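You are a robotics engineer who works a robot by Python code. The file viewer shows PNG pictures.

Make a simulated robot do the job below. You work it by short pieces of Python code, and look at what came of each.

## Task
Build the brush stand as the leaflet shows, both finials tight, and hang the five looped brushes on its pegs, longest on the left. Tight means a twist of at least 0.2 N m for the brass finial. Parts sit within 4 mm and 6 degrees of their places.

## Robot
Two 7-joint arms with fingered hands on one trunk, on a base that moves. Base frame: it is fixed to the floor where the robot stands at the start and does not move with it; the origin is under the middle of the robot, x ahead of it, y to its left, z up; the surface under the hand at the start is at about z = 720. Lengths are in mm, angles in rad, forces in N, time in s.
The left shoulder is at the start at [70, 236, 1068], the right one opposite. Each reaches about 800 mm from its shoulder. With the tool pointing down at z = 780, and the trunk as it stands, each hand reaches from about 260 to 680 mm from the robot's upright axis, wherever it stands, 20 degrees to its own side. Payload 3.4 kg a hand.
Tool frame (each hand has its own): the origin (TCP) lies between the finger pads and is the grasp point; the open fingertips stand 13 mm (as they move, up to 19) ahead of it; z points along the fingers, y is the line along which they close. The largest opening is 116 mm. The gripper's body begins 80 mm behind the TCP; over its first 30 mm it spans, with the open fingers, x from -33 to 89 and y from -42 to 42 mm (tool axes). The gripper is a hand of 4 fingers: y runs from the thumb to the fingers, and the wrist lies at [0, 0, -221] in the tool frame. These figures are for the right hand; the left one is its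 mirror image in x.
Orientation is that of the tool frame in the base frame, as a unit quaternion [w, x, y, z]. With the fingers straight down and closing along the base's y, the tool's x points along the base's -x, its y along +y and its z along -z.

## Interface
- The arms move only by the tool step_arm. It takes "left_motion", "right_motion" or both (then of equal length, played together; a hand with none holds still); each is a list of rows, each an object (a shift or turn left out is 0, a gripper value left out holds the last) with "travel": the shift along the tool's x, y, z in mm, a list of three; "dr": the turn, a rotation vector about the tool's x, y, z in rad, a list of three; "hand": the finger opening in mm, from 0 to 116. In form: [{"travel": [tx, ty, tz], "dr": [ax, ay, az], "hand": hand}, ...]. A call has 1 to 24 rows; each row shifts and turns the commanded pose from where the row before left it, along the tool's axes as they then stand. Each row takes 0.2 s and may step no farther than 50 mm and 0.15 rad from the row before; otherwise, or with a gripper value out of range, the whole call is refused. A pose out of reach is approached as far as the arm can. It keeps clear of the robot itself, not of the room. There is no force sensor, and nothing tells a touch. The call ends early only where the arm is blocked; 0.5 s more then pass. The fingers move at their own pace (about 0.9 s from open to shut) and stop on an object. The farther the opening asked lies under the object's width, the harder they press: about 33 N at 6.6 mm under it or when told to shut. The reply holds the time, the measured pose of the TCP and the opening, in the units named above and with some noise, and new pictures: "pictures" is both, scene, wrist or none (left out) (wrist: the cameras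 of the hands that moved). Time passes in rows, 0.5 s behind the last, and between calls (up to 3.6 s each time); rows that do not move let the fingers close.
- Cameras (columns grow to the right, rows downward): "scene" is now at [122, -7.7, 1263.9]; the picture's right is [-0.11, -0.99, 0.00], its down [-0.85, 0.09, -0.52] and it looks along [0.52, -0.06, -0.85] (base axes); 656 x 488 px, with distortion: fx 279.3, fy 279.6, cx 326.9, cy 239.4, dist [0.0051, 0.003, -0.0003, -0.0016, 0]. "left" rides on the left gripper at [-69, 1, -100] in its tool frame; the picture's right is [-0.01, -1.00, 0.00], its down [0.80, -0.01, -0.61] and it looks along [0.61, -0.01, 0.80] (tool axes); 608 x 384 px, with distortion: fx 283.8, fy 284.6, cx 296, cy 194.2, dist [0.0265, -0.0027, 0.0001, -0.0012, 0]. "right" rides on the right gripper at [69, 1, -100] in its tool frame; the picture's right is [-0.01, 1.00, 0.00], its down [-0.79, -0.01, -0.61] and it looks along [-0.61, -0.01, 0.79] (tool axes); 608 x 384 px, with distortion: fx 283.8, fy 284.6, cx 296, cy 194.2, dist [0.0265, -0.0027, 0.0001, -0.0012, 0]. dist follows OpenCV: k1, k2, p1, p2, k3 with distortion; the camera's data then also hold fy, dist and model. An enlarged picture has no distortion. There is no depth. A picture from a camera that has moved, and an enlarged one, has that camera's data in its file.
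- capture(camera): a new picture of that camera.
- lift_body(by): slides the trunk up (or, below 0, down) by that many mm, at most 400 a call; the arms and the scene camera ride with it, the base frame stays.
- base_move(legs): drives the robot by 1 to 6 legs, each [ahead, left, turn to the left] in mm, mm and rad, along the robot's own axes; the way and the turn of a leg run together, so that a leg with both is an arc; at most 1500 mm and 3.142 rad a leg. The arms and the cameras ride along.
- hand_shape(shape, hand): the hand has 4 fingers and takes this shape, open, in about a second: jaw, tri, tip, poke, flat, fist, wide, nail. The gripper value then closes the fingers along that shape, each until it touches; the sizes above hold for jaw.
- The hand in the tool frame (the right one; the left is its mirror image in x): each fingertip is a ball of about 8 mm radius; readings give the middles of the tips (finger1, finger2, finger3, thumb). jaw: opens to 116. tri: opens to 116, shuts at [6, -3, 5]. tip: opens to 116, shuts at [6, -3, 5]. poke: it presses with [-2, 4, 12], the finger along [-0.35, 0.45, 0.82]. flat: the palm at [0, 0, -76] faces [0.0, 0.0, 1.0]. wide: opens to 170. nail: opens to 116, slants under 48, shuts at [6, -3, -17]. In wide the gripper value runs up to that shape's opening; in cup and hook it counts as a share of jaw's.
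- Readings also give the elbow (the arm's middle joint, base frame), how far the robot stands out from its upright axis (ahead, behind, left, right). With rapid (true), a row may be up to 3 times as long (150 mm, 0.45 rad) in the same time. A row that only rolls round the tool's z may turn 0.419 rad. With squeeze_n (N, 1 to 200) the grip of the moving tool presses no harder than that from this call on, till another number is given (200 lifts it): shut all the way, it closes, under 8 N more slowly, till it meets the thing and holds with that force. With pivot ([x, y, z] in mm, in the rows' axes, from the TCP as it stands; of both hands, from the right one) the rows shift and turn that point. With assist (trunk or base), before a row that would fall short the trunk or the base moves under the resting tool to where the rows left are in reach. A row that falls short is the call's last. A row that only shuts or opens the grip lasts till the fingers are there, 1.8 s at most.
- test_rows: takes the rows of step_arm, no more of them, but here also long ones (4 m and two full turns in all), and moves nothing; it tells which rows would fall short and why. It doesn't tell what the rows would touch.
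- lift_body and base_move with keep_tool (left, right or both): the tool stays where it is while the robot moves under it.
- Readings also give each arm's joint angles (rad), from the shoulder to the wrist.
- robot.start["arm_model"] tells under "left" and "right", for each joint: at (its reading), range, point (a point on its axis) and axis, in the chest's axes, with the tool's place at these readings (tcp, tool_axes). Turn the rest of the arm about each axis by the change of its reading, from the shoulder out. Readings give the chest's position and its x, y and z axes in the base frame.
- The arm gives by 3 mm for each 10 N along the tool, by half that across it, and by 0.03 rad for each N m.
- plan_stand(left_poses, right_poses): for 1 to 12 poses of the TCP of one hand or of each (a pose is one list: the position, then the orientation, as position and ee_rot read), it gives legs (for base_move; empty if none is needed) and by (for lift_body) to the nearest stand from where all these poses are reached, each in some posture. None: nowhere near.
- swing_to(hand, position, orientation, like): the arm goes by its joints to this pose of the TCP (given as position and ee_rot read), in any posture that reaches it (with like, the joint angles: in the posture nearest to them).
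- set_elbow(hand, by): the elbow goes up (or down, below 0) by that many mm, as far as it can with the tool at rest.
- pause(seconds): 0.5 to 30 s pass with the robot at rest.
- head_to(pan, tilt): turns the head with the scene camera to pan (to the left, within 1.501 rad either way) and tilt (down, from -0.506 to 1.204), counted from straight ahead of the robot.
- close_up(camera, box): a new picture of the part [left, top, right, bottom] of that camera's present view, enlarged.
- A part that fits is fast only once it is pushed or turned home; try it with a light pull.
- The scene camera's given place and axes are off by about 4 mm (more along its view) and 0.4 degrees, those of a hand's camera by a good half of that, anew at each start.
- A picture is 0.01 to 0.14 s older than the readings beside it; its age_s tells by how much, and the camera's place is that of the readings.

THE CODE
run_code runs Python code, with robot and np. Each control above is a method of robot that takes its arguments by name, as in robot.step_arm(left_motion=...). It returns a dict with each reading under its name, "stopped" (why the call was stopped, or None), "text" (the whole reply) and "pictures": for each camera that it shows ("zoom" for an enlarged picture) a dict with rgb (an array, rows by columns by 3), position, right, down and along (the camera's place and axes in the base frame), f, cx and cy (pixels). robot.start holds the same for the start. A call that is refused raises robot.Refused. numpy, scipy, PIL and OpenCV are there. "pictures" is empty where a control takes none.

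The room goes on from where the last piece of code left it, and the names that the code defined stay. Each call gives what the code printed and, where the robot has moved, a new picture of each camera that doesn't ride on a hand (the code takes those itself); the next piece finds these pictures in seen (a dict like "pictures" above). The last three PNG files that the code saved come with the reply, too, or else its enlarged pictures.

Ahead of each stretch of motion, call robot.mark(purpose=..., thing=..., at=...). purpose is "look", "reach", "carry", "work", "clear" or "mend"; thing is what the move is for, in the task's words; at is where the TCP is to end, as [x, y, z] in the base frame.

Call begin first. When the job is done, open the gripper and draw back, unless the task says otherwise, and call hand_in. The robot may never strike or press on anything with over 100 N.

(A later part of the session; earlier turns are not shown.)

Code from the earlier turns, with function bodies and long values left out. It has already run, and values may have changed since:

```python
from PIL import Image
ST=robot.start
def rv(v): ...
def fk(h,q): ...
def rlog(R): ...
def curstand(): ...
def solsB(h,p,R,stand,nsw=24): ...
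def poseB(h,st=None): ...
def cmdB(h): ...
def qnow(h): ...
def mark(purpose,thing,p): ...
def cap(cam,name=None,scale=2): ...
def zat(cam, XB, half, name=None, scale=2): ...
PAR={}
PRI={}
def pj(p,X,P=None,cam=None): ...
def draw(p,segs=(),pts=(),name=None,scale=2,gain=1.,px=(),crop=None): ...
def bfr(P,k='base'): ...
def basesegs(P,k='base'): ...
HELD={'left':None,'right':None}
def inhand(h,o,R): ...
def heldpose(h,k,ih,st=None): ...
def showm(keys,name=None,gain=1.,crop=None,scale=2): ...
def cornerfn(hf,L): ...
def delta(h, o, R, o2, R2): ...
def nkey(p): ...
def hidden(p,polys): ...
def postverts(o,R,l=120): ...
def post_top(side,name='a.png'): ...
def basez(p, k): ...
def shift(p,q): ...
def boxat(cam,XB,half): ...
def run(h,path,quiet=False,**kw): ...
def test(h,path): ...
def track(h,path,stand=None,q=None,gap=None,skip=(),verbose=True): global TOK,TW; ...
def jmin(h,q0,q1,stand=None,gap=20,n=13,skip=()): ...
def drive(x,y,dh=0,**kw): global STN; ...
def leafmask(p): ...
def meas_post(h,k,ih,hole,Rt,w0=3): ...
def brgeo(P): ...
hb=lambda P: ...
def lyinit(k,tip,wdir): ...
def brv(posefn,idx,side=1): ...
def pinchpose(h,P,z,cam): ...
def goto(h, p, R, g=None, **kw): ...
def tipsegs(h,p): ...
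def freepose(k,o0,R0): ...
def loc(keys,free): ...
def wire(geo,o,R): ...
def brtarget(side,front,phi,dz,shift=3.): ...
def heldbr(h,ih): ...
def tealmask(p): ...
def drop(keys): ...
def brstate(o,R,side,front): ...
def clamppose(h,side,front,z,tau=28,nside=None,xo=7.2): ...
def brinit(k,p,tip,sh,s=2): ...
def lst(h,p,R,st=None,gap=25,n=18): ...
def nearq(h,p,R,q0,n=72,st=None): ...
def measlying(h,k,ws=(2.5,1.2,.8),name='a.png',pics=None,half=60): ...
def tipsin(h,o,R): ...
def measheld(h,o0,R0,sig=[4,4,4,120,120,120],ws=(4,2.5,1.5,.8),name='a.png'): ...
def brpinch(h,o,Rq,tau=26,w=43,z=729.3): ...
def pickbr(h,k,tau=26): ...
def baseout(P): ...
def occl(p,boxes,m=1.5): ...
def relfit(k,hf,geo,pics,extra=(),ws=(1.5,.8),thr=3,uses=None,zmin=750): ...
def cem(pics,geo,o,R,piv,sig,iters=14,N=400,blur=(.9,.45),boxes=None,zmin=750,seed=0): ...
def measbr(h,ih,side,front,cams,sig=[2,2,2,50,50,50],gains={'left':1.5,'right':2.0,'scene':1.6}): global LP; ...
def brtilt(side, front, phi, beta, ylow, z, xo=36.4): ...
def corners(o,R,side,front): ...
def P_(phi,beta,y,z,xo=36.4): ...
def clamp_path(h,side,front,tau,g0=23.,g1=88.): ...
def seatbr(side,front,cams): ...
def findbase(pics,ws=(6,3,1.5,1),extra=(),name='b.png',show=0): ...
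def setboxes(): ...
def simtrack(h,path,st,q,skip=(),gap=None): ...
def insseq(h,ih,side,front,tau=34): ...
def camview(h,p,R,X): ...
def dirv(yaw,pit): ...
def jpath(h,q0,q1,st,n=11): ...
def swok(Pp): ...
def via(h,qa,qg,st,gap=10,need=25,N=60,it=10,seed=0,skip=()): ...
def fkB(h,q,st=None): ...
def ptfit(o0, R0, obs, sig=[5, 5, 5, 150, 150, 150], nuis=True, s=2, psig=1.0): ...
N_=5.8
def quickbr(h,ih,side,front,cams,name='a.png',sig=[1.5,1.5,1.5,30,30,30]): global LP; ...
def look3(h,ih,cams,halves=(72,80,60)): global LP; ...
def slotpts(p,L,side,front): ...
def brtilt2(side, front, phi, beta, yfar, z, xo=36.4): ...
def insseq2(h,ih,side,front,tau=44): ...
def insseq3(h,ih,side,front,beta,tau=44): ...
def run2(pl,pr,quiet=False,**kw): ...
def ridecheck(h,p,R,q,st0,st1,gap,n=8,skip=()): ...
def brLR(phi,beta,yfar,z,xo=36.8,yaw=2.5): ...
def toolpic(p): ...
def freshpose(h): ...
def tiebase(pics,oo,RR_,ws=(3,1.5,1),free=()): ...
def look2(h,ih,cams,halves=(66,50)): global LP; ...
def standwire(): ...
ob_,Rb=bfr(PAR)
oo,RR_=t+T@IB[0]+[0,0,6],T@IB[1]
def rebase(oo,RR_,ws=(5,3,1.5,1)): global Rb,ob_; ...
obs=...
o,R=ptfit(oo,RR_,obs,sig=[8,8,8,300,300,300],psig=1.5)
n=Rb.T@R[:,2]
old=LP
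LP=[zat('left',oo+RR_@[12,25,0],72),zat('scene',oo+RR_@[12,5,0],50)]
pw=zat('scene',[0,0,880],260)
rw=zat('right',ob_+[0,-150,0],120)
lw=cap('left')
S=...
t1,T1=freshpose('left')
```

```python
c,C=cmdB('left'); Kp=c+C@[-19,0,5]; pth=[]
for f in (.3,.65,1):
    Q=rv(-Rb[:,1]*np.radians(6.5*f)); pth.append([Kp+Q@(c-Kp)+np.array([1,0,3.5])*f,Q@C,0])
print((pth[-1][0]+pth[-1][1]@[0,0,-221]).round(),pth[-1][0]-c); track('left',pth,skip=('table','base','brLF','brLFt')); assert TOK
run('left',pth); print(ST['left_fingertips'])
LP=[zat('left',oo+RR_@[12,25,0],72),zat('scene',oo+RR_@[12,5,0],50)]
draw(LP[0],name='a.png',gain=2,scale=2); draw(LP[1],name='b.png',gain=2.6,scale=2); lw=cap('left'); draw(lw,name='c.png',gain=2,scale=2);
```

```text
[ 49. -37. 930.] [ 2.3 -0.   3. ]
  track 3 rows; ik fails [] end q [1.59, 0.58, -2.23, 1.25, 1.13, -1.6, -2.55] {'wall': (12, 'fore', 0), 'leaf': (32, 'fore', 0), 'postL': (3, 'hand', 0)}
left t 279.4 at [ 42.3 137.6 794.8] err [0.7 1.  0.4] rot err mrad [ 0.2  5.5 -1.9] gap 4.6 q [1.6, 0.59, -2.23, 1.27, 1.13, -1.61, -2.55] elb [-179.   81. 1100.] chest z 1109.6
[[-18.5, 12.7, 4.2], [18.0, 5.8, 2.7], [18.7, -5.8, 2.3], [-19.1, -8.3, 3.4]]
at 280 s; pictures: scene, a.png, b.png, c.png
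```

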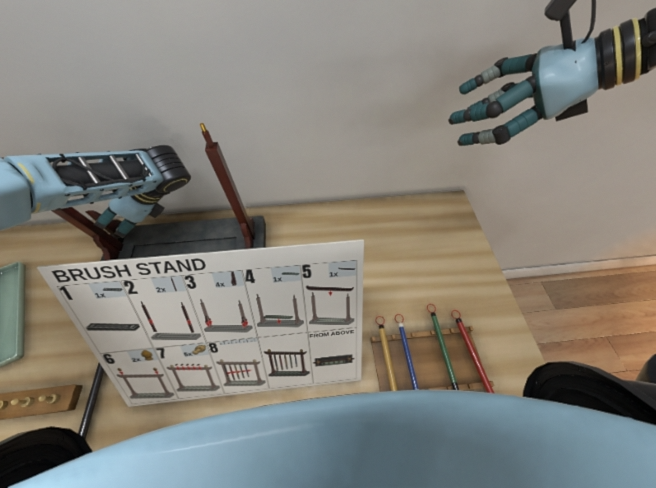

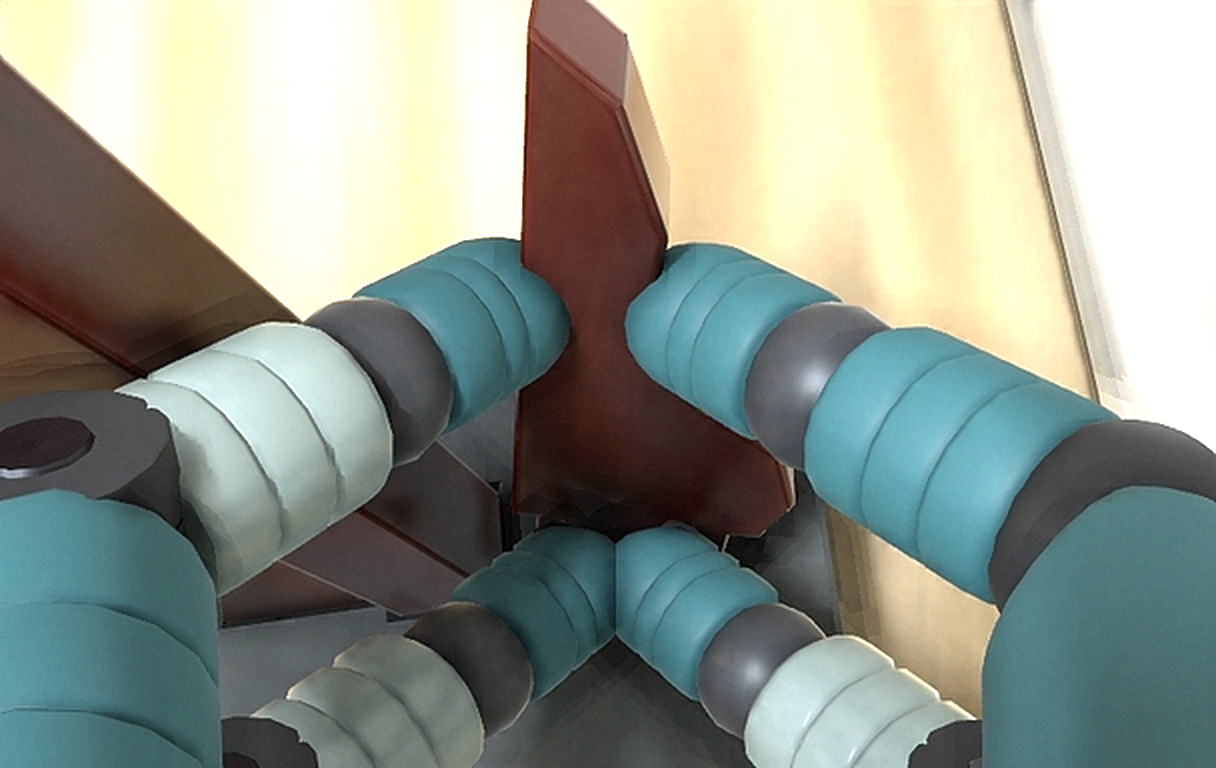

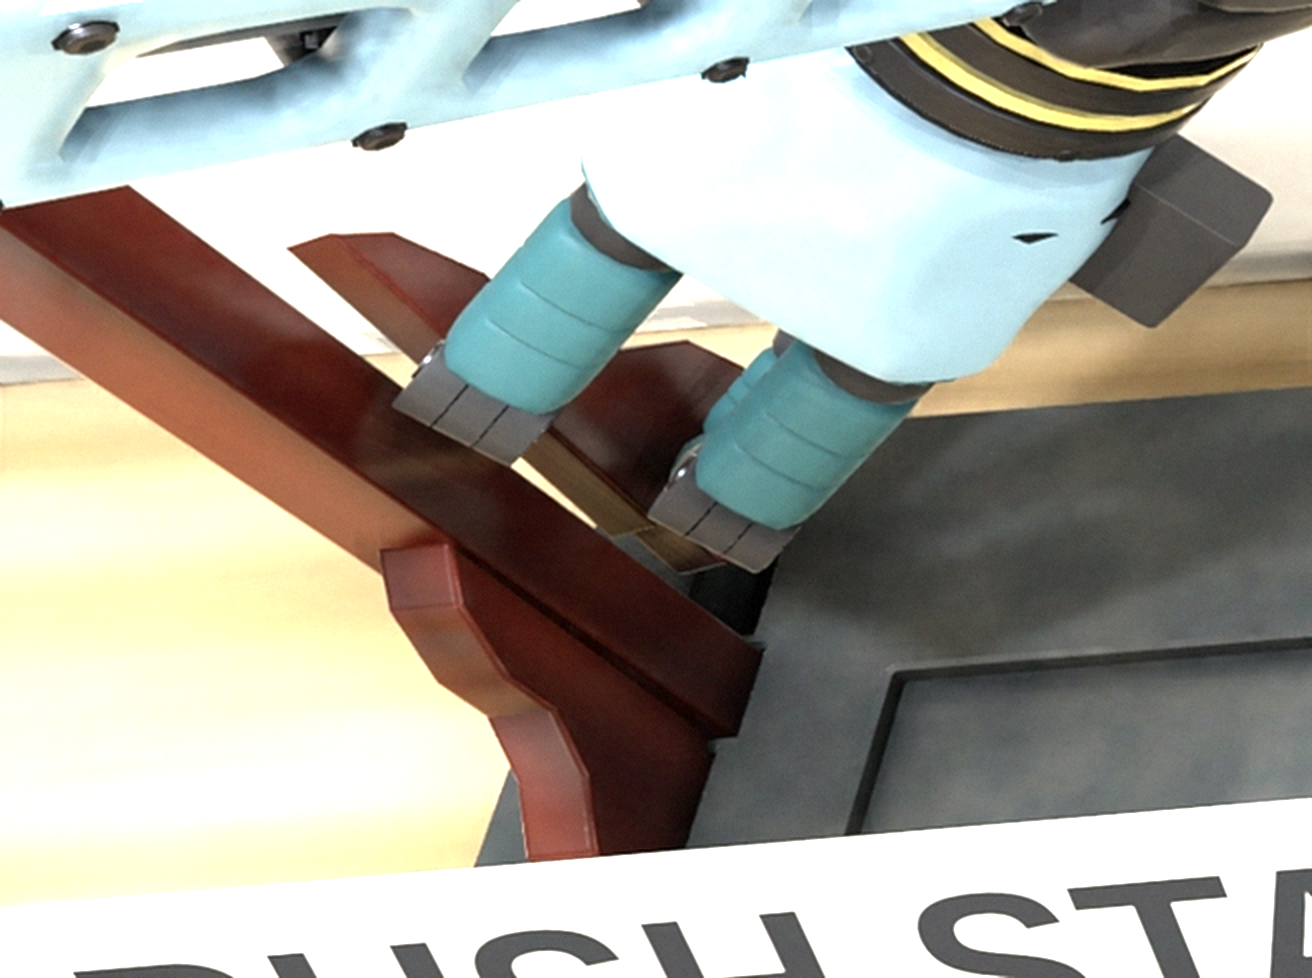

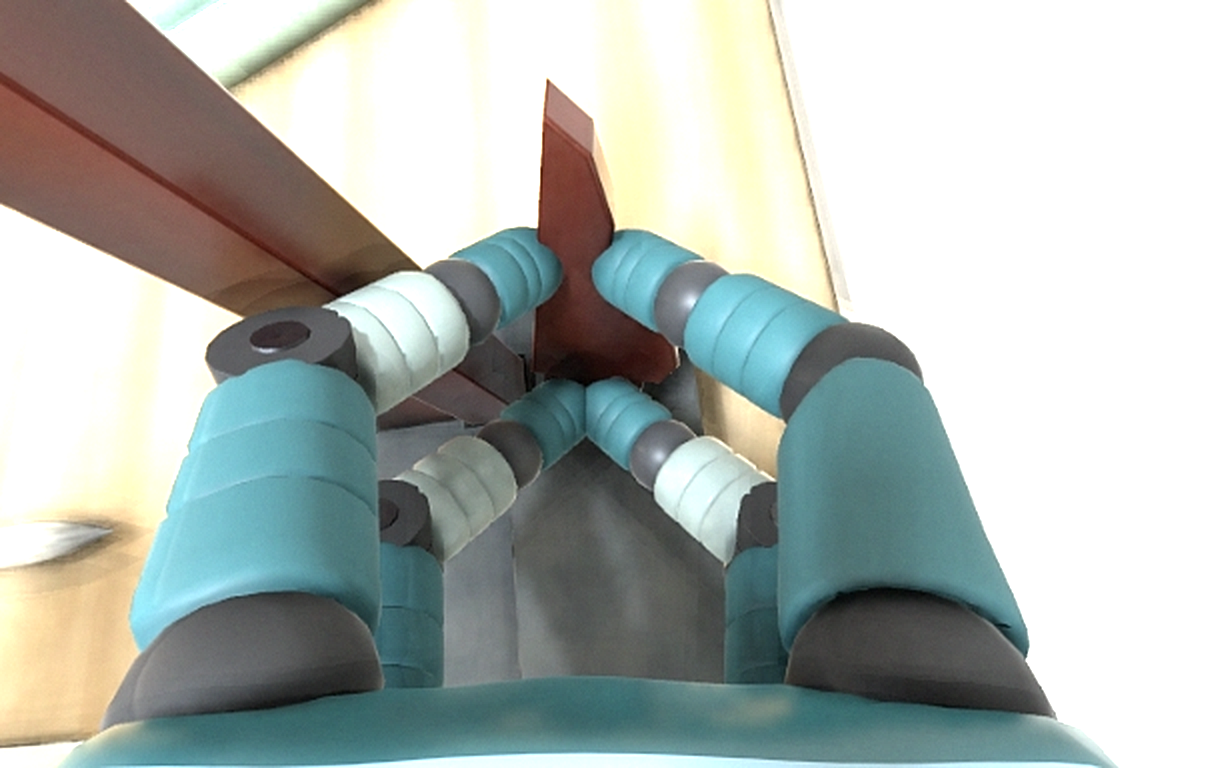

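```python
from scipy.optimize import least_squares
def jointfit(o0,R0,obs,bobs,sb=(6,6,15),sn=(.8,2.0),sk=(10,400)):
    pics=[p for p,_ in obs]; ks=[nkey(p) for p in pics]; b0=PAR['base'].copy()
    def unpack(v):
        PAR['base']=b0+[v[6],v[7],0,v[8]]
        for i,k in enumerate(ks): PAR[k]=v[9+6*i:15+6*i].copy()
        return o0+v[:3],rv(v[3:6]/1000)@R0
    def res(v,show=False):
        o,R=unpack(v); ob,Rb_=bfr(PAR); r=[]
        for (p,L),B in zip(obs,bobs):
            X=np.array([o+R@np.array(l[0],float) for l in L]+[ob+Rb_@np.array(l[0],float) for l in B]); U=np.array([l[1] for l in L+B],float); d=(pj(p,X)+.5)*2-.5-U
            if show: print('  ',p['cam'],d.round().astype(int).tolist())
            r+=list(d.ravel()/2.5)
        return np.r_[r,v[:3]/sk[0],v[3:6]/sk[1],v[6:9]/np.array(sb),np.concatenate([np.r_[v[9+6*i:12+6*i]/sn[0],v[12+6*i:15+6*i]/sn[1]] for i in range(len(ks))])]
    s=least_squares(res,np.zeros(9+6*len(ks)),loss='soft_l1',f_scale=2.,x_scale=np.r_[1,1,1,20,20,20,1,1,5,np.tile([1,1,1,2,2,2],len(ks))]); res(s.x,True); o,R=unpack(s.x); setboxes(); print(' base',PAR['base'],[PAR[k] for k in ks]); return o,R
def brrep(o,R,side=1,front=False):
    global ob_,Rb
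    ob_,Rb=bfr(PAR); brstate(o,R,side,front); corners(o,R,side,front); tipsin('left',o,R); n=Rb.T@R[:,2]; print(' true yaw %.1f tilt %.1f'%(np.degrees(np.arctan2(n[0],-n[1])),np.degrees(np.arcsin(n[2]))))
    Image.fromarray(np.hstack([draw(p,wire(brgeo(PAR),o,R)+[tuple(s) for s in basesegs(PAR)]+[tuple(s) for s in baseout(PAR)],gain=1.9,scale=1.5,crop=[210,0,760,576] if p['cam']!='scene' else [210,80,760,656]) for p in LP])).save('a.png')
obs=[(LP[0],[((0,67.8,N_),(529,32)),((8.3,61.4,N_),(622,103)),((8.3,61.4,-N_),(626,34)),((14.2,48.3,N_),(665,243)),((0,0,N_),(515,512)),((3.2,0,N_),(540,514)),((29.2,0,N_),(728,536)),((33.2,0,N_),(760,538)),((36.2,7.9,N_),(791,506)),((32.3,17.9,N_),(780,466))]),
(LP[1],[((0,67.8,-N_),(287,249)),((0,67.8,N_),(333,234)),((8.3,61.4,N_),(393,233)),((32.3,17.9,N_),(686,340)),((0,0,-N_),(611,539)),((3.3,-13.4,-N_),(679,574)),((3.3,-13.4,N_),(726,561))])]
bobs=[[((10,160,0),(503,481)),((-10,140,0),(386,621))],[((1.7,116.6,0),(893,668)),((9.4,140.6,0),(764,648)),((-9.4,140.6,0),(738,737)),((12.6,143.4,0),(752,635))]]
o,R=jointfit(oo,RR_,obs,bobs); brrep(o,R)
```

```text
left [[-3, -3], [-2, 8], [2, 2], [3, -4], [-2, 0], [-3, 1], [2, -1], [-1, 1], [4, 1], [2, -11], [-4, 3], [2, 1]]
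   scene [[-3, 0], [-1, -1], [5, 0], [4, -2], [-1, -1], [1, 4], [0, 5], [-6, 3], [1, -2], [-2, -2], [2, -2]]
 base [  3.8  -4.4 749.4  -9.3] [array([-0.3, -0.1, -1.7, -0.5, -0. , -1. ]), array([-0.2, -0.1, -0.1, -0.3, -0.7,  1.5])]
 outer corner [43.3 -8.   4.9] inner corner [18.8 -3.2 11.9] tip [41.5 22.6 85.9] lean 19.5 sideways 18.0 yaw -10.7
  corner on hand side / far side (out, toward hand, up): [[42.7, 13.6, 6.9], [43.7, 2.5, 2.6]]
  tips in part [[-2.3, 35.8, 5.3], [8.6, 2.6, 17.9], [20.2, 3.2, 17.8], [18.5, 38.7, 4.6]]
 true yaw -5.1 tilt 20.5
at 280 s; pictures: a.png
```

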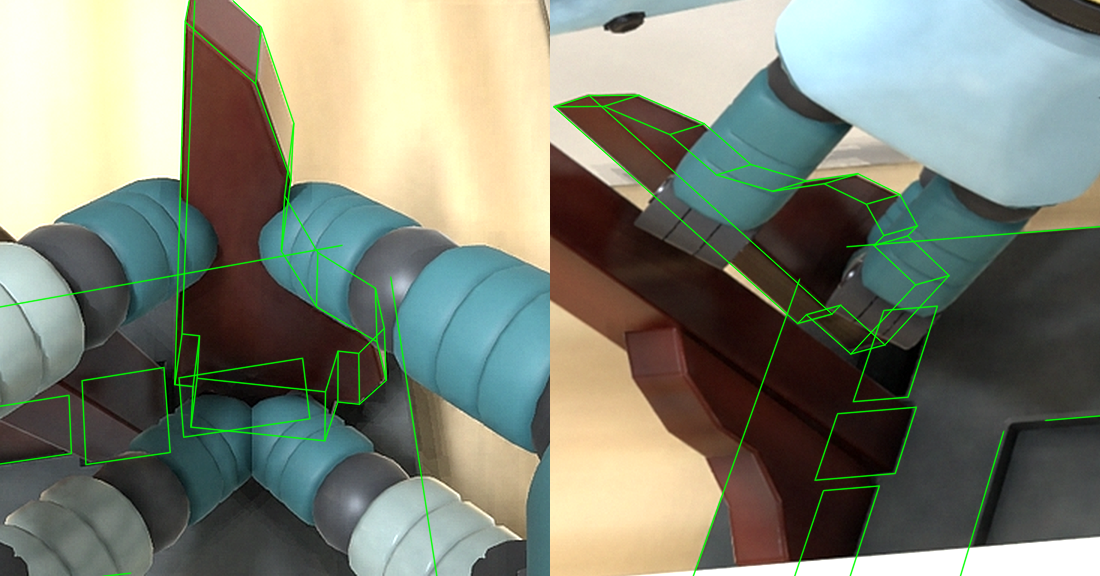

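```python
IB=inhand('left',o,R); heldbr('left',IB)
W=[delta('left',o,R,*brLR(p_,b_,y_,z_,xo=x_,yaw=w_)) for p_,b_,y_,z_,x_,w_ in [(19.5,20,-1,3.8,42,4),(20,20,1,4.2,39.8,2),(20.5,20,2.8,3.6,38.2,0),(20.5,20,3.6,2.2,37.4,-1),(20.5,20,3.6,0.8,37.2,-1.2)]]
pth=[[w[0],w[1],0] for w in W]; print((pth[-1][0]+pth[-1][1]@[0,0,-221]).round(),pth[-1][0]-cmdB('left')[0],[np.linalg.norm(rlog(a[1].T@b[1])).round(3) for a,b in zip([cmdB('left')]+W,W)]); track('left',pth,skip=('table','base','brLF','brLFt')); assert TOK
run('left',pth); print(ST['left_fingertips'])
t,T=poseB('left'); oo,RR_=t+T@IB[0],T@IB[1]; corners(oo,RR_,1,False)
LP=[zat('left',oo+RR_@[12,25,0],72),zat('scene',oo+RR_@[12,5,0],50)]
draw(LP[0],name='a.png',gain=2.2,scale=2); draw(LP[1],name='b.png',gain=2.8,scale=2);
Image.fromarray(np.hstack([draw(p,wire(brgeo(PAR),oo,RR_)+[tuple(s) for s in basesegs(PAR)]+[tuple(s) for s in baseout(PAR)],gain=1.9,scale=1.5,crop=[210,0,760,576] if p['cam']!='scene' else [210,80,760,656]) for p in LP])).save('c.png')
```

```text
[ 69. -32. 925.] [-3.4  5.2 -1.6] [np.float64(0.046), np.float64(0.033), np.float64(0.033), np.float64(0.017), np.float64(0.003)]
  track 5 rows; ik fails [] end q [1.54, 0.52, -2.21, 1.09, 1.2, -1.65, -2.62] {'wall': (1, 'fore', 3), 'leaf': (29, 'fore', 4), 'postL': (3, 'held', 3)}
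left t 285.4 at [ 37.7 141.6 792.1] err [-0.5 -0.2 -0.7] rot err mrad [ 4.6  6.2 -4.2] gap 4.1 q [1.55, 0.53, -2.21, 1.12, 1.19, -1.66, -2.61] elb [-175.   63. 1089.] chest z 1109.6
[[-18.8, 11.5, 3.7], [18.0, 5.8, 2.7], [18.7, -5.8, 2.3], [-19.1, -8.3, 3.4]]
  corner on hand side / far side (out, toward hand, up): [[36.2, 8.7, 3.8], [36.0, -2.6, -0.3]]
at 285 s; pictures: scene, a.png, b.png, c.png
```

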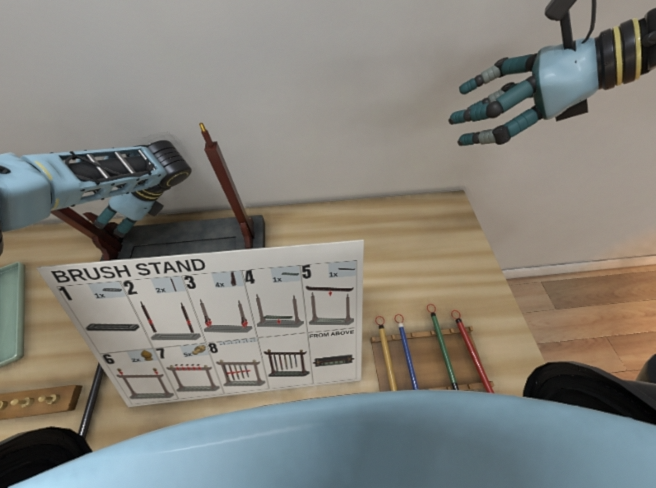

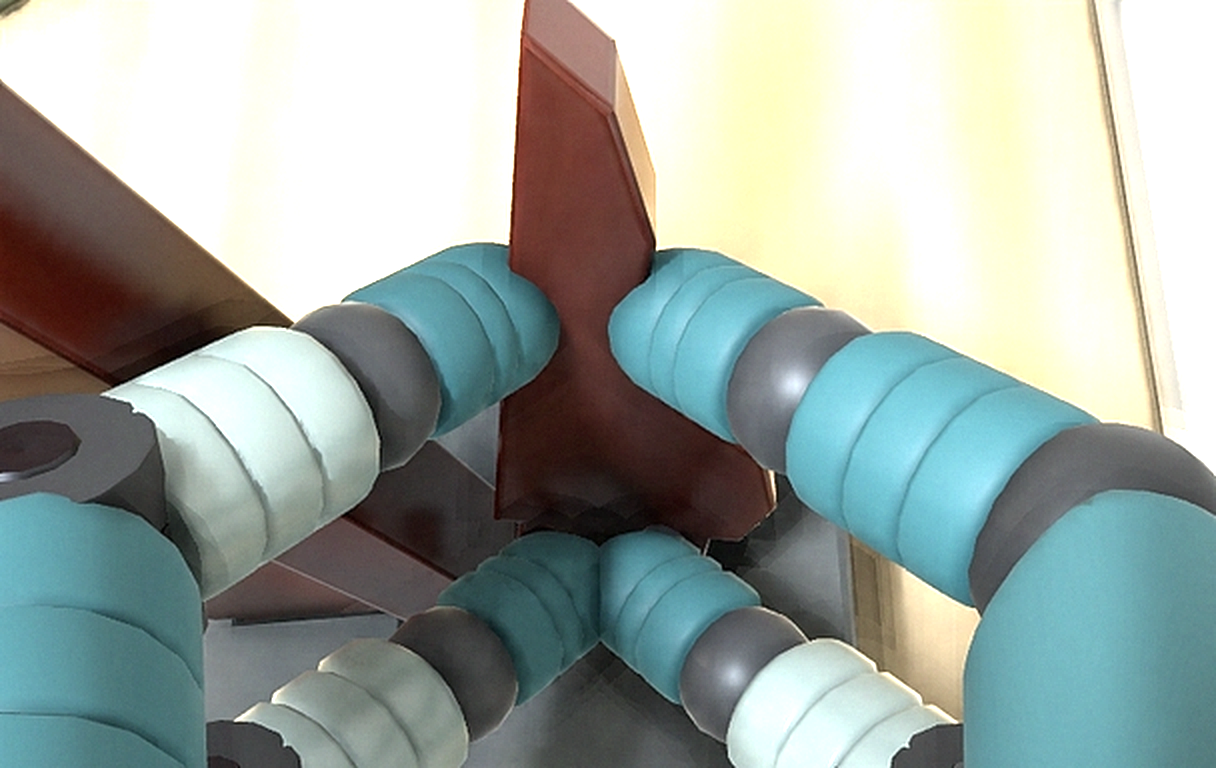

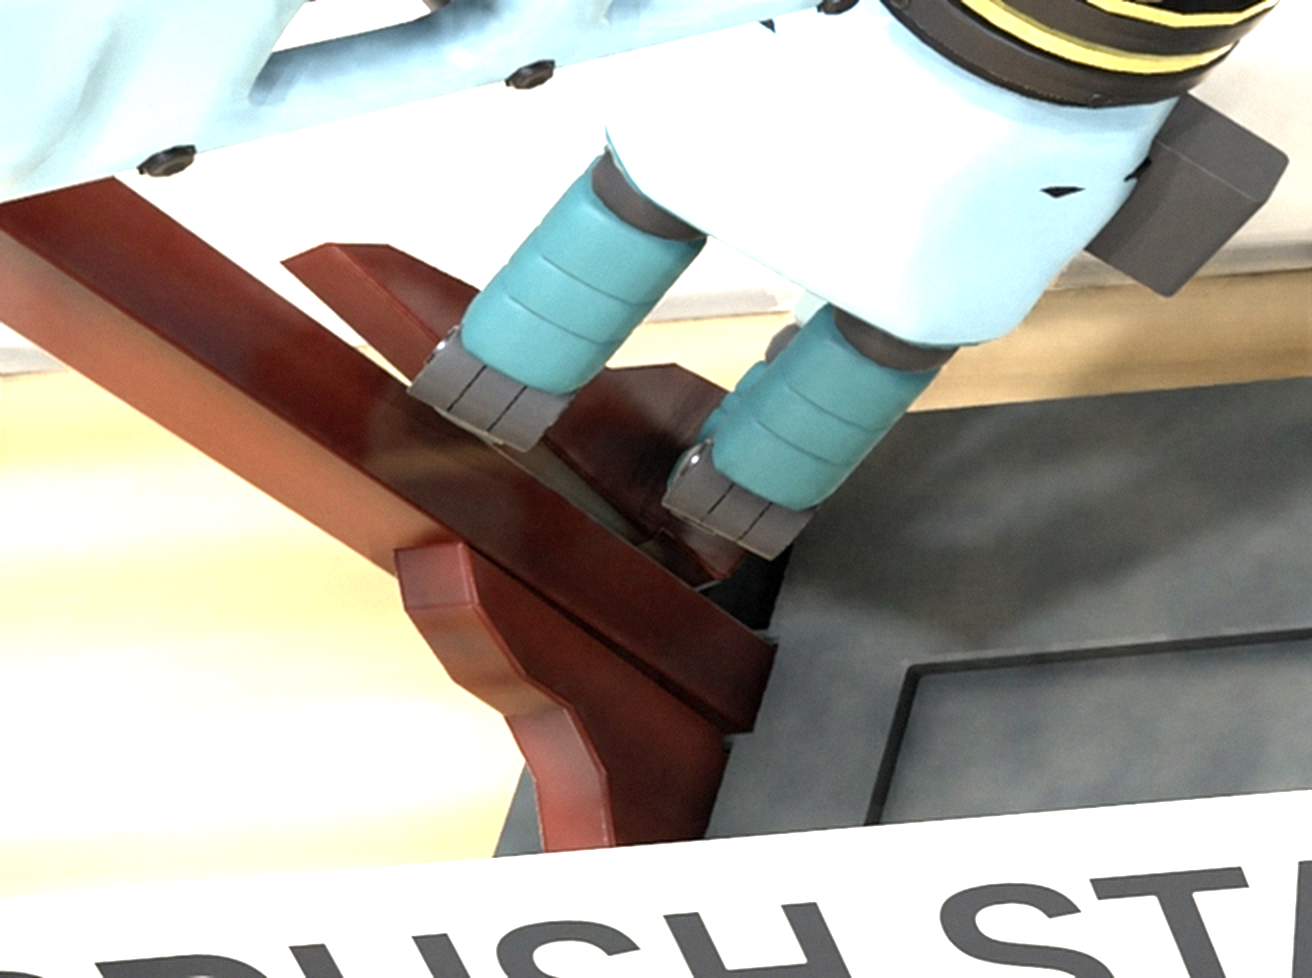

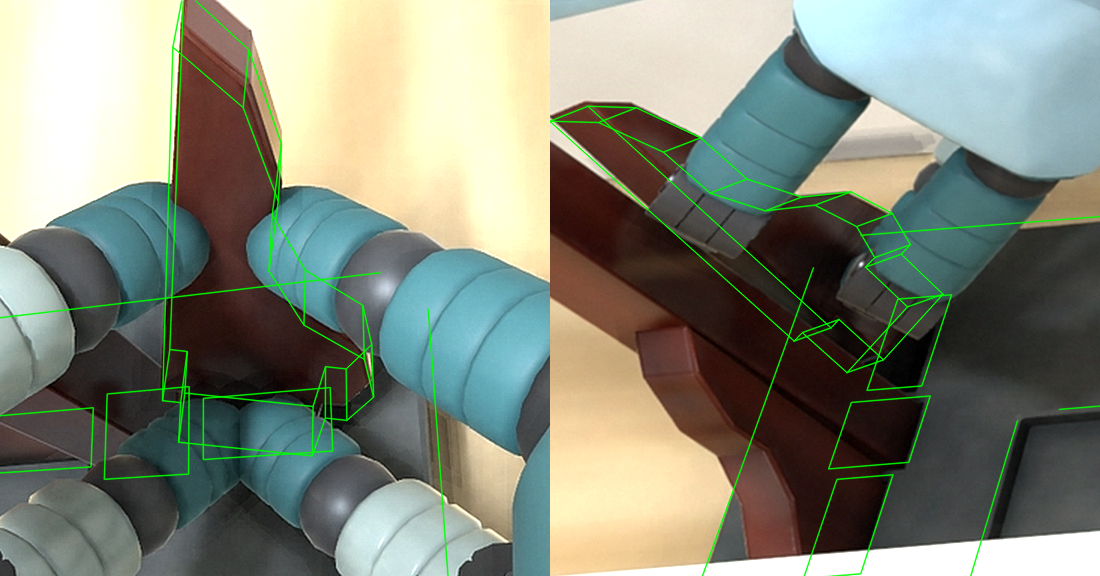

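```python
obs=[(LP[0],[((0,67.8,N_),(522,36)),((8.3,61.4,N_),(613,109)),((8.3,61.4,-N_),(615,40)),((14.2,48.3,N_),(654,247)),((0,0,N_),(494,518)),((3.2,0,N_),(521,520)),((29.2,0,N_),(709,539)),((33.2,0,N_),(739,541)),((36.2,7.9,N_),(773,508))]),
(LP[1],[((0,67.8,-N_),(280,263)),((0,67.8,N_),(328,243)),((8.3,61.4,N_),(388,246)),((32.3,17.9,N_),(675,364)),((3.3,-13.4,N_),(724,580)),((3.2,0,N_),(665,526))])]
bobs=[[((-40.2,142.7,0),(231,626)),((-10,140,0),(384,618))],[((1.7,116.6,0),(907,666)),((9.4,140.6,0),(777,644)),((-9.4,140.6,0),(753,732)),((12.6,143.4,0),(766,630))]]
o,R=jointfit(oo,RR_,obs,bobs,sb=(2,2,6),sk=(3,80)); brrep(o,R)
pw=zat('scene',[0,0,750],200); rw=zat('right',ob_+[0,-150,0],120); b_keep=PAR['base'].copy(); nk=PAR[nkey(pw)].copy(); PAR[nkey(pw)][:]=0; PRI['base']=(PAR['base'].copy(),np.array([5,5,.2,30.]))
drop(tiebase([pw,rw],o,R,ws=(4,2,1),free=['base'])); print('base from wide views',PAR['base']); PAR['base']=b_keep; PAR[nkey(pw)]=nk
```

```text
left [[0, -3], [-1, 6], [0, 2], [1, -6], [0, 0], [-3, 1], [1, -1], [0, -1], [1, 0], [-3, -1], [9, 11]]
   scene [[-3, 1], [0, -1], [4, -1], [3, -3], [0, 1], [0, 2], [-5, 1], [1, -1], [-3, 0], [1, 0]]
 base [  1.5  -2.9 749.4  -3.4] [array([ 0.4,  0.5, -0.6, -1. ,  0.4, -0.7]), array([-0.2,  0.1, -0.2, -1.1, -1.2,  0.6])]
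 outer corner [39.  -2.8  1.7] inner corner [14.9 -0.7 10.9] tip [41.2 27.1 83. ] lean 22.5 sideways 19.8 yaw -4.6
  corner on hand side / far side (out, toward hand, up): [[39.2, 8.5, 3.6], [38.6, -2.7, -0.5]]
  tips in part [[-1.7, 35.4, 7.4], [8.1, 1.5, 19.4], [19.7, 2.3, 19.7], [17.9, 38.0, 7.2]]
 true yaw 3.1 tilt 20.1
base from wide views [  3.7  -3.3 749.3  14.7]
at 287 s; pictures: a.png
```

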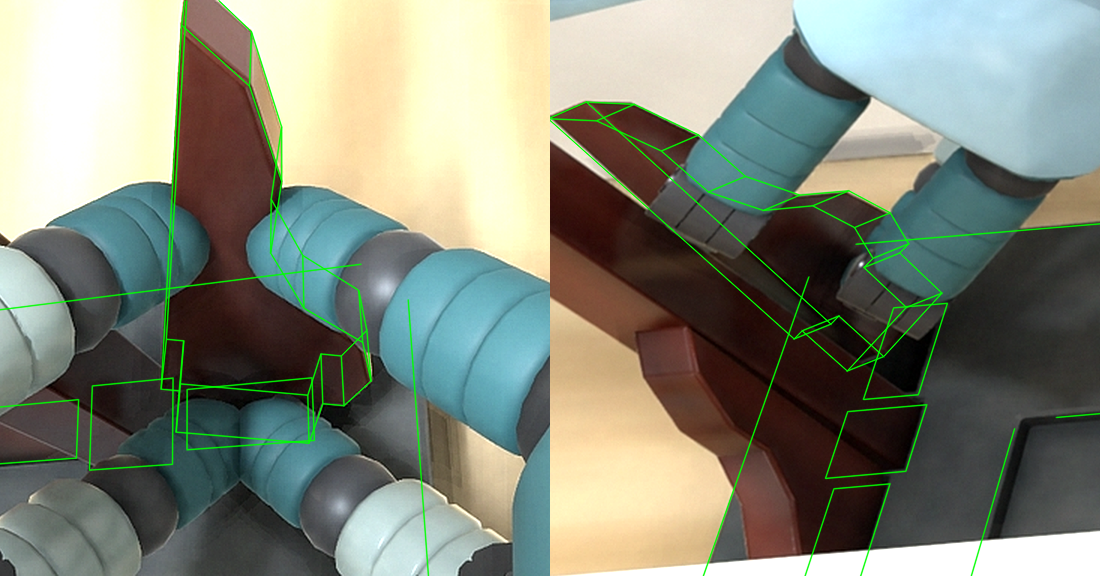

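```python
PAR['base']=np.array([3.7,-3.3,749.4,14.7]); setboxes(); ob_,Rb=bfr(PAR)
pw2=zat('scene',[0,0,750],200); rw2=zat('right',ob_+[0,-150,0],120); print(shift(pw,pw2),shift(rw,rw2))
lw=zat('left',ob_+[15,125,0],150)
for p in (pw2,rw2,lw): PAR[nkey(p)][:]=0
S=[tuple(s) for s in basesegs(PAR)]+[tuple(s) for s in baseout(PAR)]
draw(lw,S,name='a.png',gain=2.2,scale=2); draw(pw2,S,name='b.png',gain=1.9,scale=2); draw(rw2,S,name='c.png',gain=1.7,scale=1.5);
```

```text
(array([-0., -0.], dtype=float32), 1.0) (array([-4.4, -0. ], dtype=float32), 0.998)
at 287 s; pictures: a.png, b.png, c.png
```

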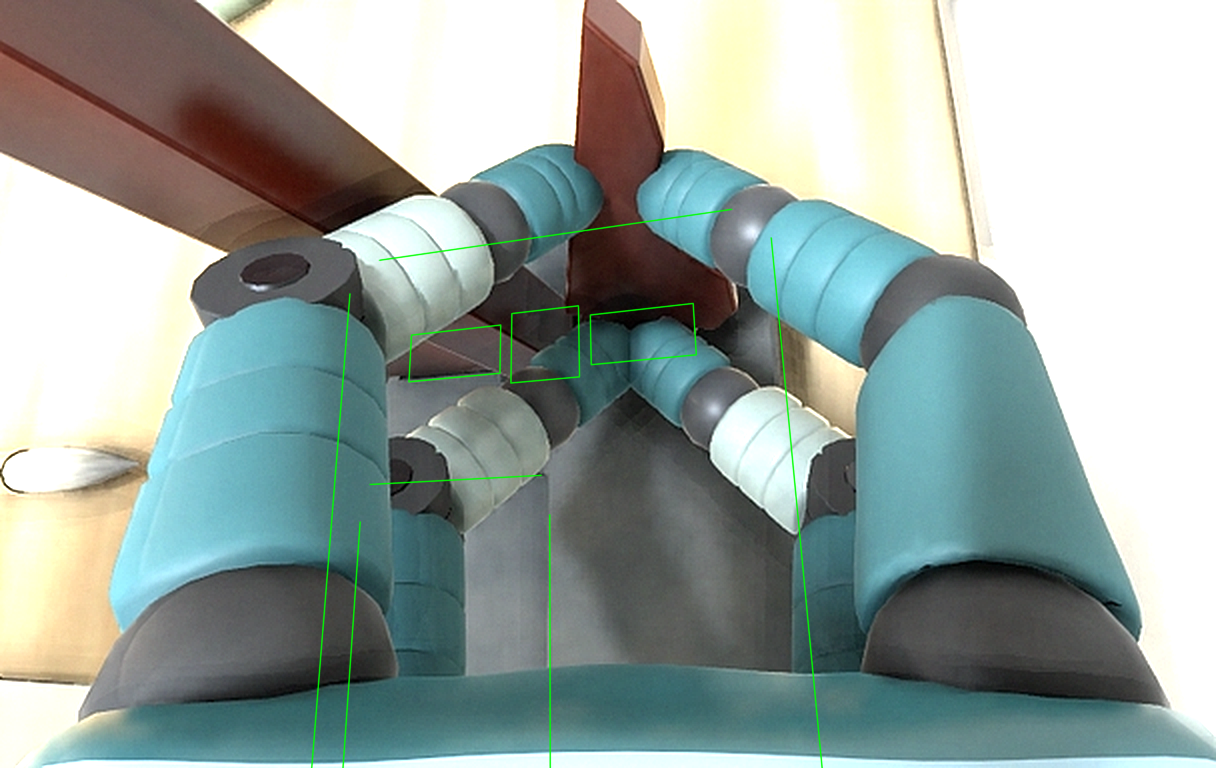

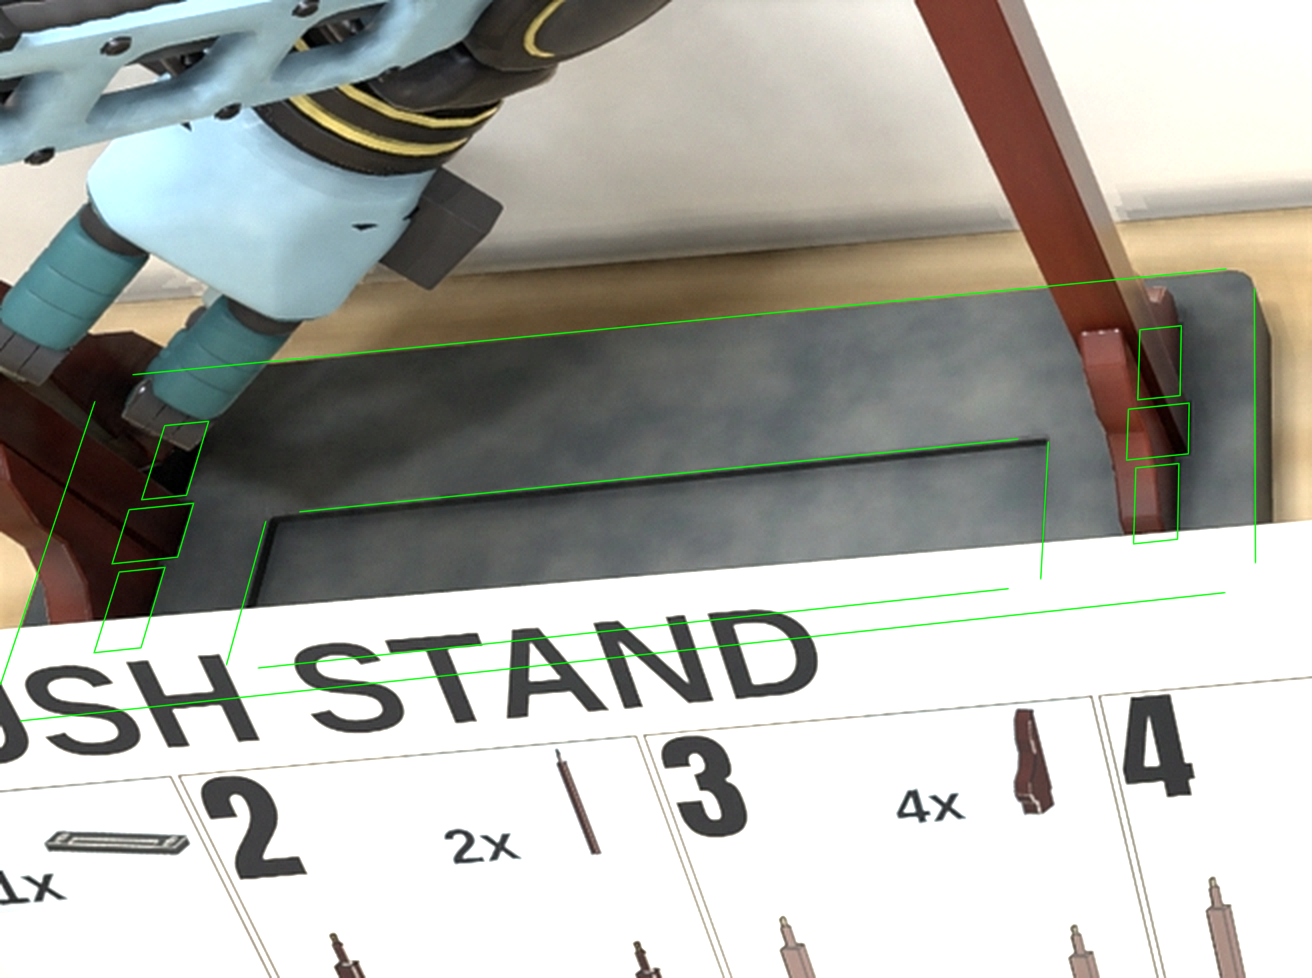

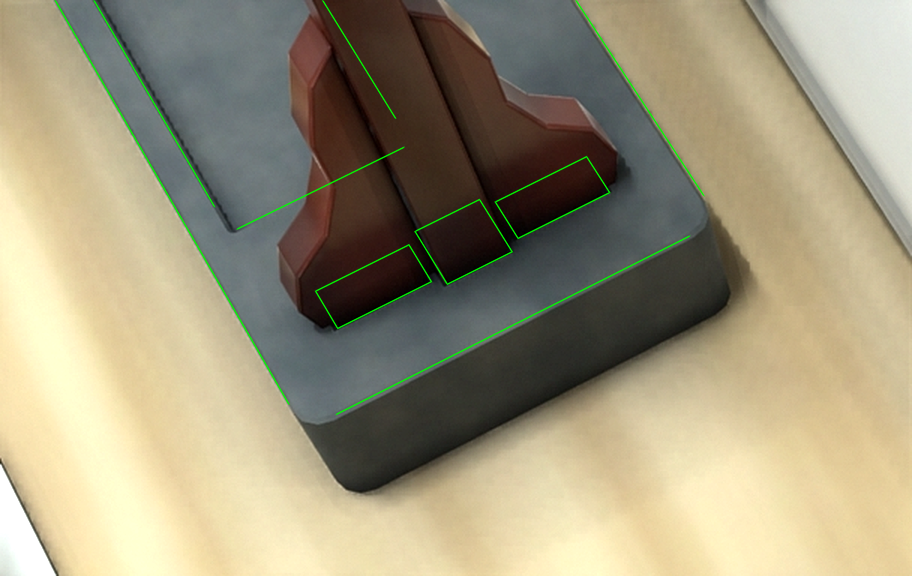

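```python
bobs=[[],bobs[1]]
o,R=jointfit(oo,RR_,obs,bobs,sb=(.5,.5,2),sk=(3,80),sn=(.6,1.5)); brrep(o,R)
```

```text
left [[0, -3], [-1, 6], [0, 2], [2, -6], [0, 1], [-3, 1], [1, -1], [0, 0], [2, 0]]
   scene [[-3, 1], [0, -1], [4, -1], [2, -3], [-1, 2], [-1, 2], [-3, 0], [2, 0], [0, 0], [1, 0]]
 base [  3.7  -3.3 749.4  14.9] [array([ 0.3,  0.3, -0.1, -0.3,  0.3, -0.1]), array([-0.2,  0.2, -0.2, -0.8, -1.2, -0.4])]
 outer corner [39.4 -2.8  1.4] inner corner [15.3 -0.3 10.6] tip [42.1 27.  82.6] lean 22.9 sideways 19.3 yaw -5.5
  corner on hand side / far side (out, toward hand, up): [[39.5, 8.5, 3.3], [39.1, -2.8, -0.8]]
  tips in part [[-1.7, 35.7, 7.8], [8.2, 1.8, 19.8], [19.8, 2.6, 20.1], [18.0, 38.3, 7.6]]
 true yaw 2.1 tilt 20.0
at 287 s; pictures: a.png
```

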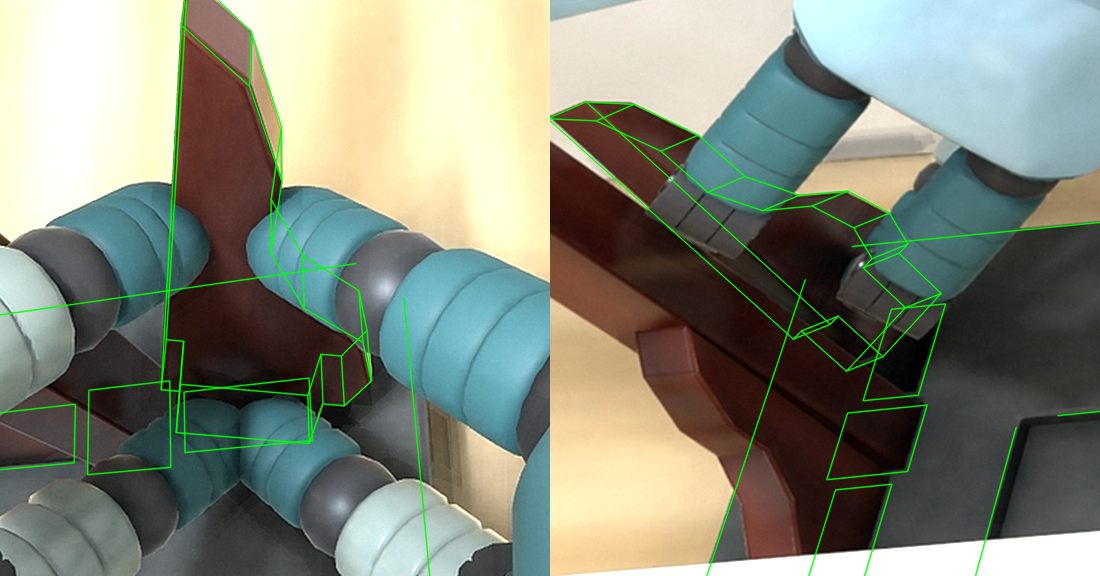

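```python
IB=inhand('left',o,R); heldbr('left',IB); mark('carry','bracket',poseB('left')[0]+[0,-10,-7])
seq=[(37.8,3.2,-.8,20),(36.6,4,-1.5,20),(36.4,5.2,-2.2,20),(36.4,6.6,-2.4,20),(36.4,7.8,-2.4,19.5),(36.4,8.3,-2.3,17),(36.4,8.8,-2.1,14),(36.4,9.1,-2,11),(36.4,9.3,-2,8),(36.4,9.3,-2.4,5.5),(36.4,9.2,-3.2,4)]
W=[delta('left',o,R,*brLR(22.5,b_,y_,z_,xo=x_,yaw=-1.5)) for x_,y_,z_,b_ in seq]
pth=[[w[0],w[1],0] for w in W]; print([(p+R_@[0,0,-221]).round().tolist() for p,R_,_ in (pth[0],pth[-1])]); track('left',pth,skip=('table','brLF','brLFt'))
full=pth+[[*delta('left',o,R,*brLR(22.5,b_,y_,z_,xo=36.4,yaw=-1)),0] for y_,z_,b_ in [(8.5,-5.5,2),(8,-8,0)]]; hh=HELD['left']; HELD['left']=None; track('left',full,skip=('table','brLF','brLFt')); HELD['left']=hh
```

```text
[[67.0, -32.0, 925.0], [67.0, -68.0, 865.0]]
  track 11 rows; ik fails [] end q [1.42, 0.34, -2.3, 0.91, 1.11, -1.76, -2.56] {'wall': (3, 'fore', 0), 'leaf': (2, 'fore', 10), 'base': (-2, 'held', 10), 'postL': (4, 'held', 1), 'postR': (46, 'fore', 10), 'brRRt': (57, 'fore', 10)}
  track 13 rows; ik fails [] end q [1.36, 0.28, -2.33, 0.82, 1.08, -1.77, -2.56] {'wall': (3, 'fore', 0), 'leaf': (-10, 'upper', 12), 'base': (1, 'hand', 12), 'postL': (4, 'hand', 2), 'postR': (36, 'fore', 12), 'brRR': (58, 'fore', 12), 'brRRt': (40, 'fore', 12), 'brRFt': (59, 'fore', 12)}
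at 287 s; pictures: none, as the robot has not moved
```

```python
st=curstand(); c,C=cmdB('left'); hh=HELD['left']; HELD['left']=None; e0=(st[0]+st[1]@fk('left',qnow('left'))[2][3])
for q in solsB('left',c,C,st,96):
    if q[5]<0 and -2.57<q[2]<-2.15 and q[0]>1:
        ok,mj,w,Q=simtrack('left',full,st,q,skip=('table','base','brLF','brLFt','postL')); print(q.round(2).tolist(),(st[0]+st[1]@fk('left',q)[2][3]-e0).round(),ok,mj,w)
HELD['left']=hh
```

```text
[1.54, 0.53, -2.2, 1.1, 1.19, -1.65, -2.62] [ 0. -1. -2.] True 0.23 {'wall': (3, 'fore', 0), 'leaf': (-10, 'upper', 12)}
[1.57, 0.51, -2.27, 1.1, 1.25, -1.62, -2.61] [ 3. -5.  5.] True 0.17 {'wall': (3, 'fore', 0), 'leaf': (-6, 'upper', 12)}
[1.6, 0.48, -2.34, 1.1, 1.3, -1.59, -2.6] [  5. -10.  11.] True 0.11 {'wall': (3, 'fore', 0), 'leaf': (-2, 'fore', 12)}
[1.63, 0.46, -2.41, 1.1, 1.36, -1.56, -2.59] [  8. -16.  17.] True 0.05 {'wall': (3, 'fore', 0), 'leaf': (1, 'fore', 12)}
[1.65, 0.43, -2.47, 1.1, 1.42, -1.53, -2.59] [ 10. -21.  22.] True 0.0 {'wall': (3, 'fore', 0), 'leaf': (3, 'fore', 12), 'postR': (34, 'fore', 12)}
[1.68, 0.4, -2.54, 1.1, 1.47, -1.5, -2.58] [ 12. -27.  27.] True 0.0 {'wall': (3, 'fore', 0), 'leaf': (3, 'fore', 12), 'postR': (34, 'fore', 12)}
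at 287 s; pictures: none, as the robot has not moved
```

```python
seq=[(37.8,3.2,-.8,20),(36.6,4,-1.5,20),(36.4,5.2,-2.2,20),(36.4,6.6,-2.4,20),(36.4,7.6,-2.4,19.5),(36.4,8.0,-2.3,17),(36.4,8.3,-2.1,14),(36.4,8.5,-2,11),(36.4,8.6,-2.1,8.5),(36.4,8.6,-2.8,7.3),(36.4,8.3,-3.8,7),(36.4,7.8,-4.8,7)]
W=[delta('left',o,R,*brLR(22.5,b_,y_,z_,xo=x_,yaw=-1.5)) for x_,y_,z_,b_ in seq]
pth=[[w[0],w[1],0] for w in W]; hh=HELD['left']; HELD['left']=None; track('left',pth,skip=('table','brLF','brLFt')); HELD['left']=hh; assert TOK and TW>=2
run('left',pth); print(ST['left_fingertips'])
t,T=poseB('left'); oo,RR_=t+T@IB[0],T@IB[1]; corners(oo,RR_,1,False)
LP=[zat('left',oo+RR_@[12,25,0],72),zat('scene',oo+RR_@[12,5,0],50)]
draw(LP[0],name='a.png',gain=2.2,scale=2); draw(LP[1],name='b.png',gain=2.8,scale=2);
z=zat('left',ob_+Rb@[35,146,0],22); draw(z,name='c.png',gain=2.0,scale=1.5);
```

```text
track 12 rows; ik fails [] end q [1.44, 0.38, -2.28, 0.95, 1.12, -1.74, -2.56] {'wall': (3, 'fore', 0), 'leaf': (7, 'fore', 10), 'base': (8, 'hand', 11), 'postL': (4, 'hand', 2), 'postR': (51, 'fore', 11)}
left t 290.1 at [ 36.7 138.  786.8] err [0.8 0.8 0.9] rot err mrad [6.8 0.7 3.2] gap 4.3 q [1.44, 0.38, -2.27, 0.96, 1.11, -1.75, -2.56] elb [-164.   30. 1058.] chest z 1110.1
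[[-19.8, 13.1, 3.9], [18.0, 5.8, 2.7], [18.7, -5.8, 2.3], [-18.0, -6.8, 2.4]]
  corner on hand side / far side (out, toward hand, up): [[38.2, 3.0, -1.7], [37.8, -8.9, -3.1]]
at 290 s; pictures: scene, a.png, b.png, c.png
```

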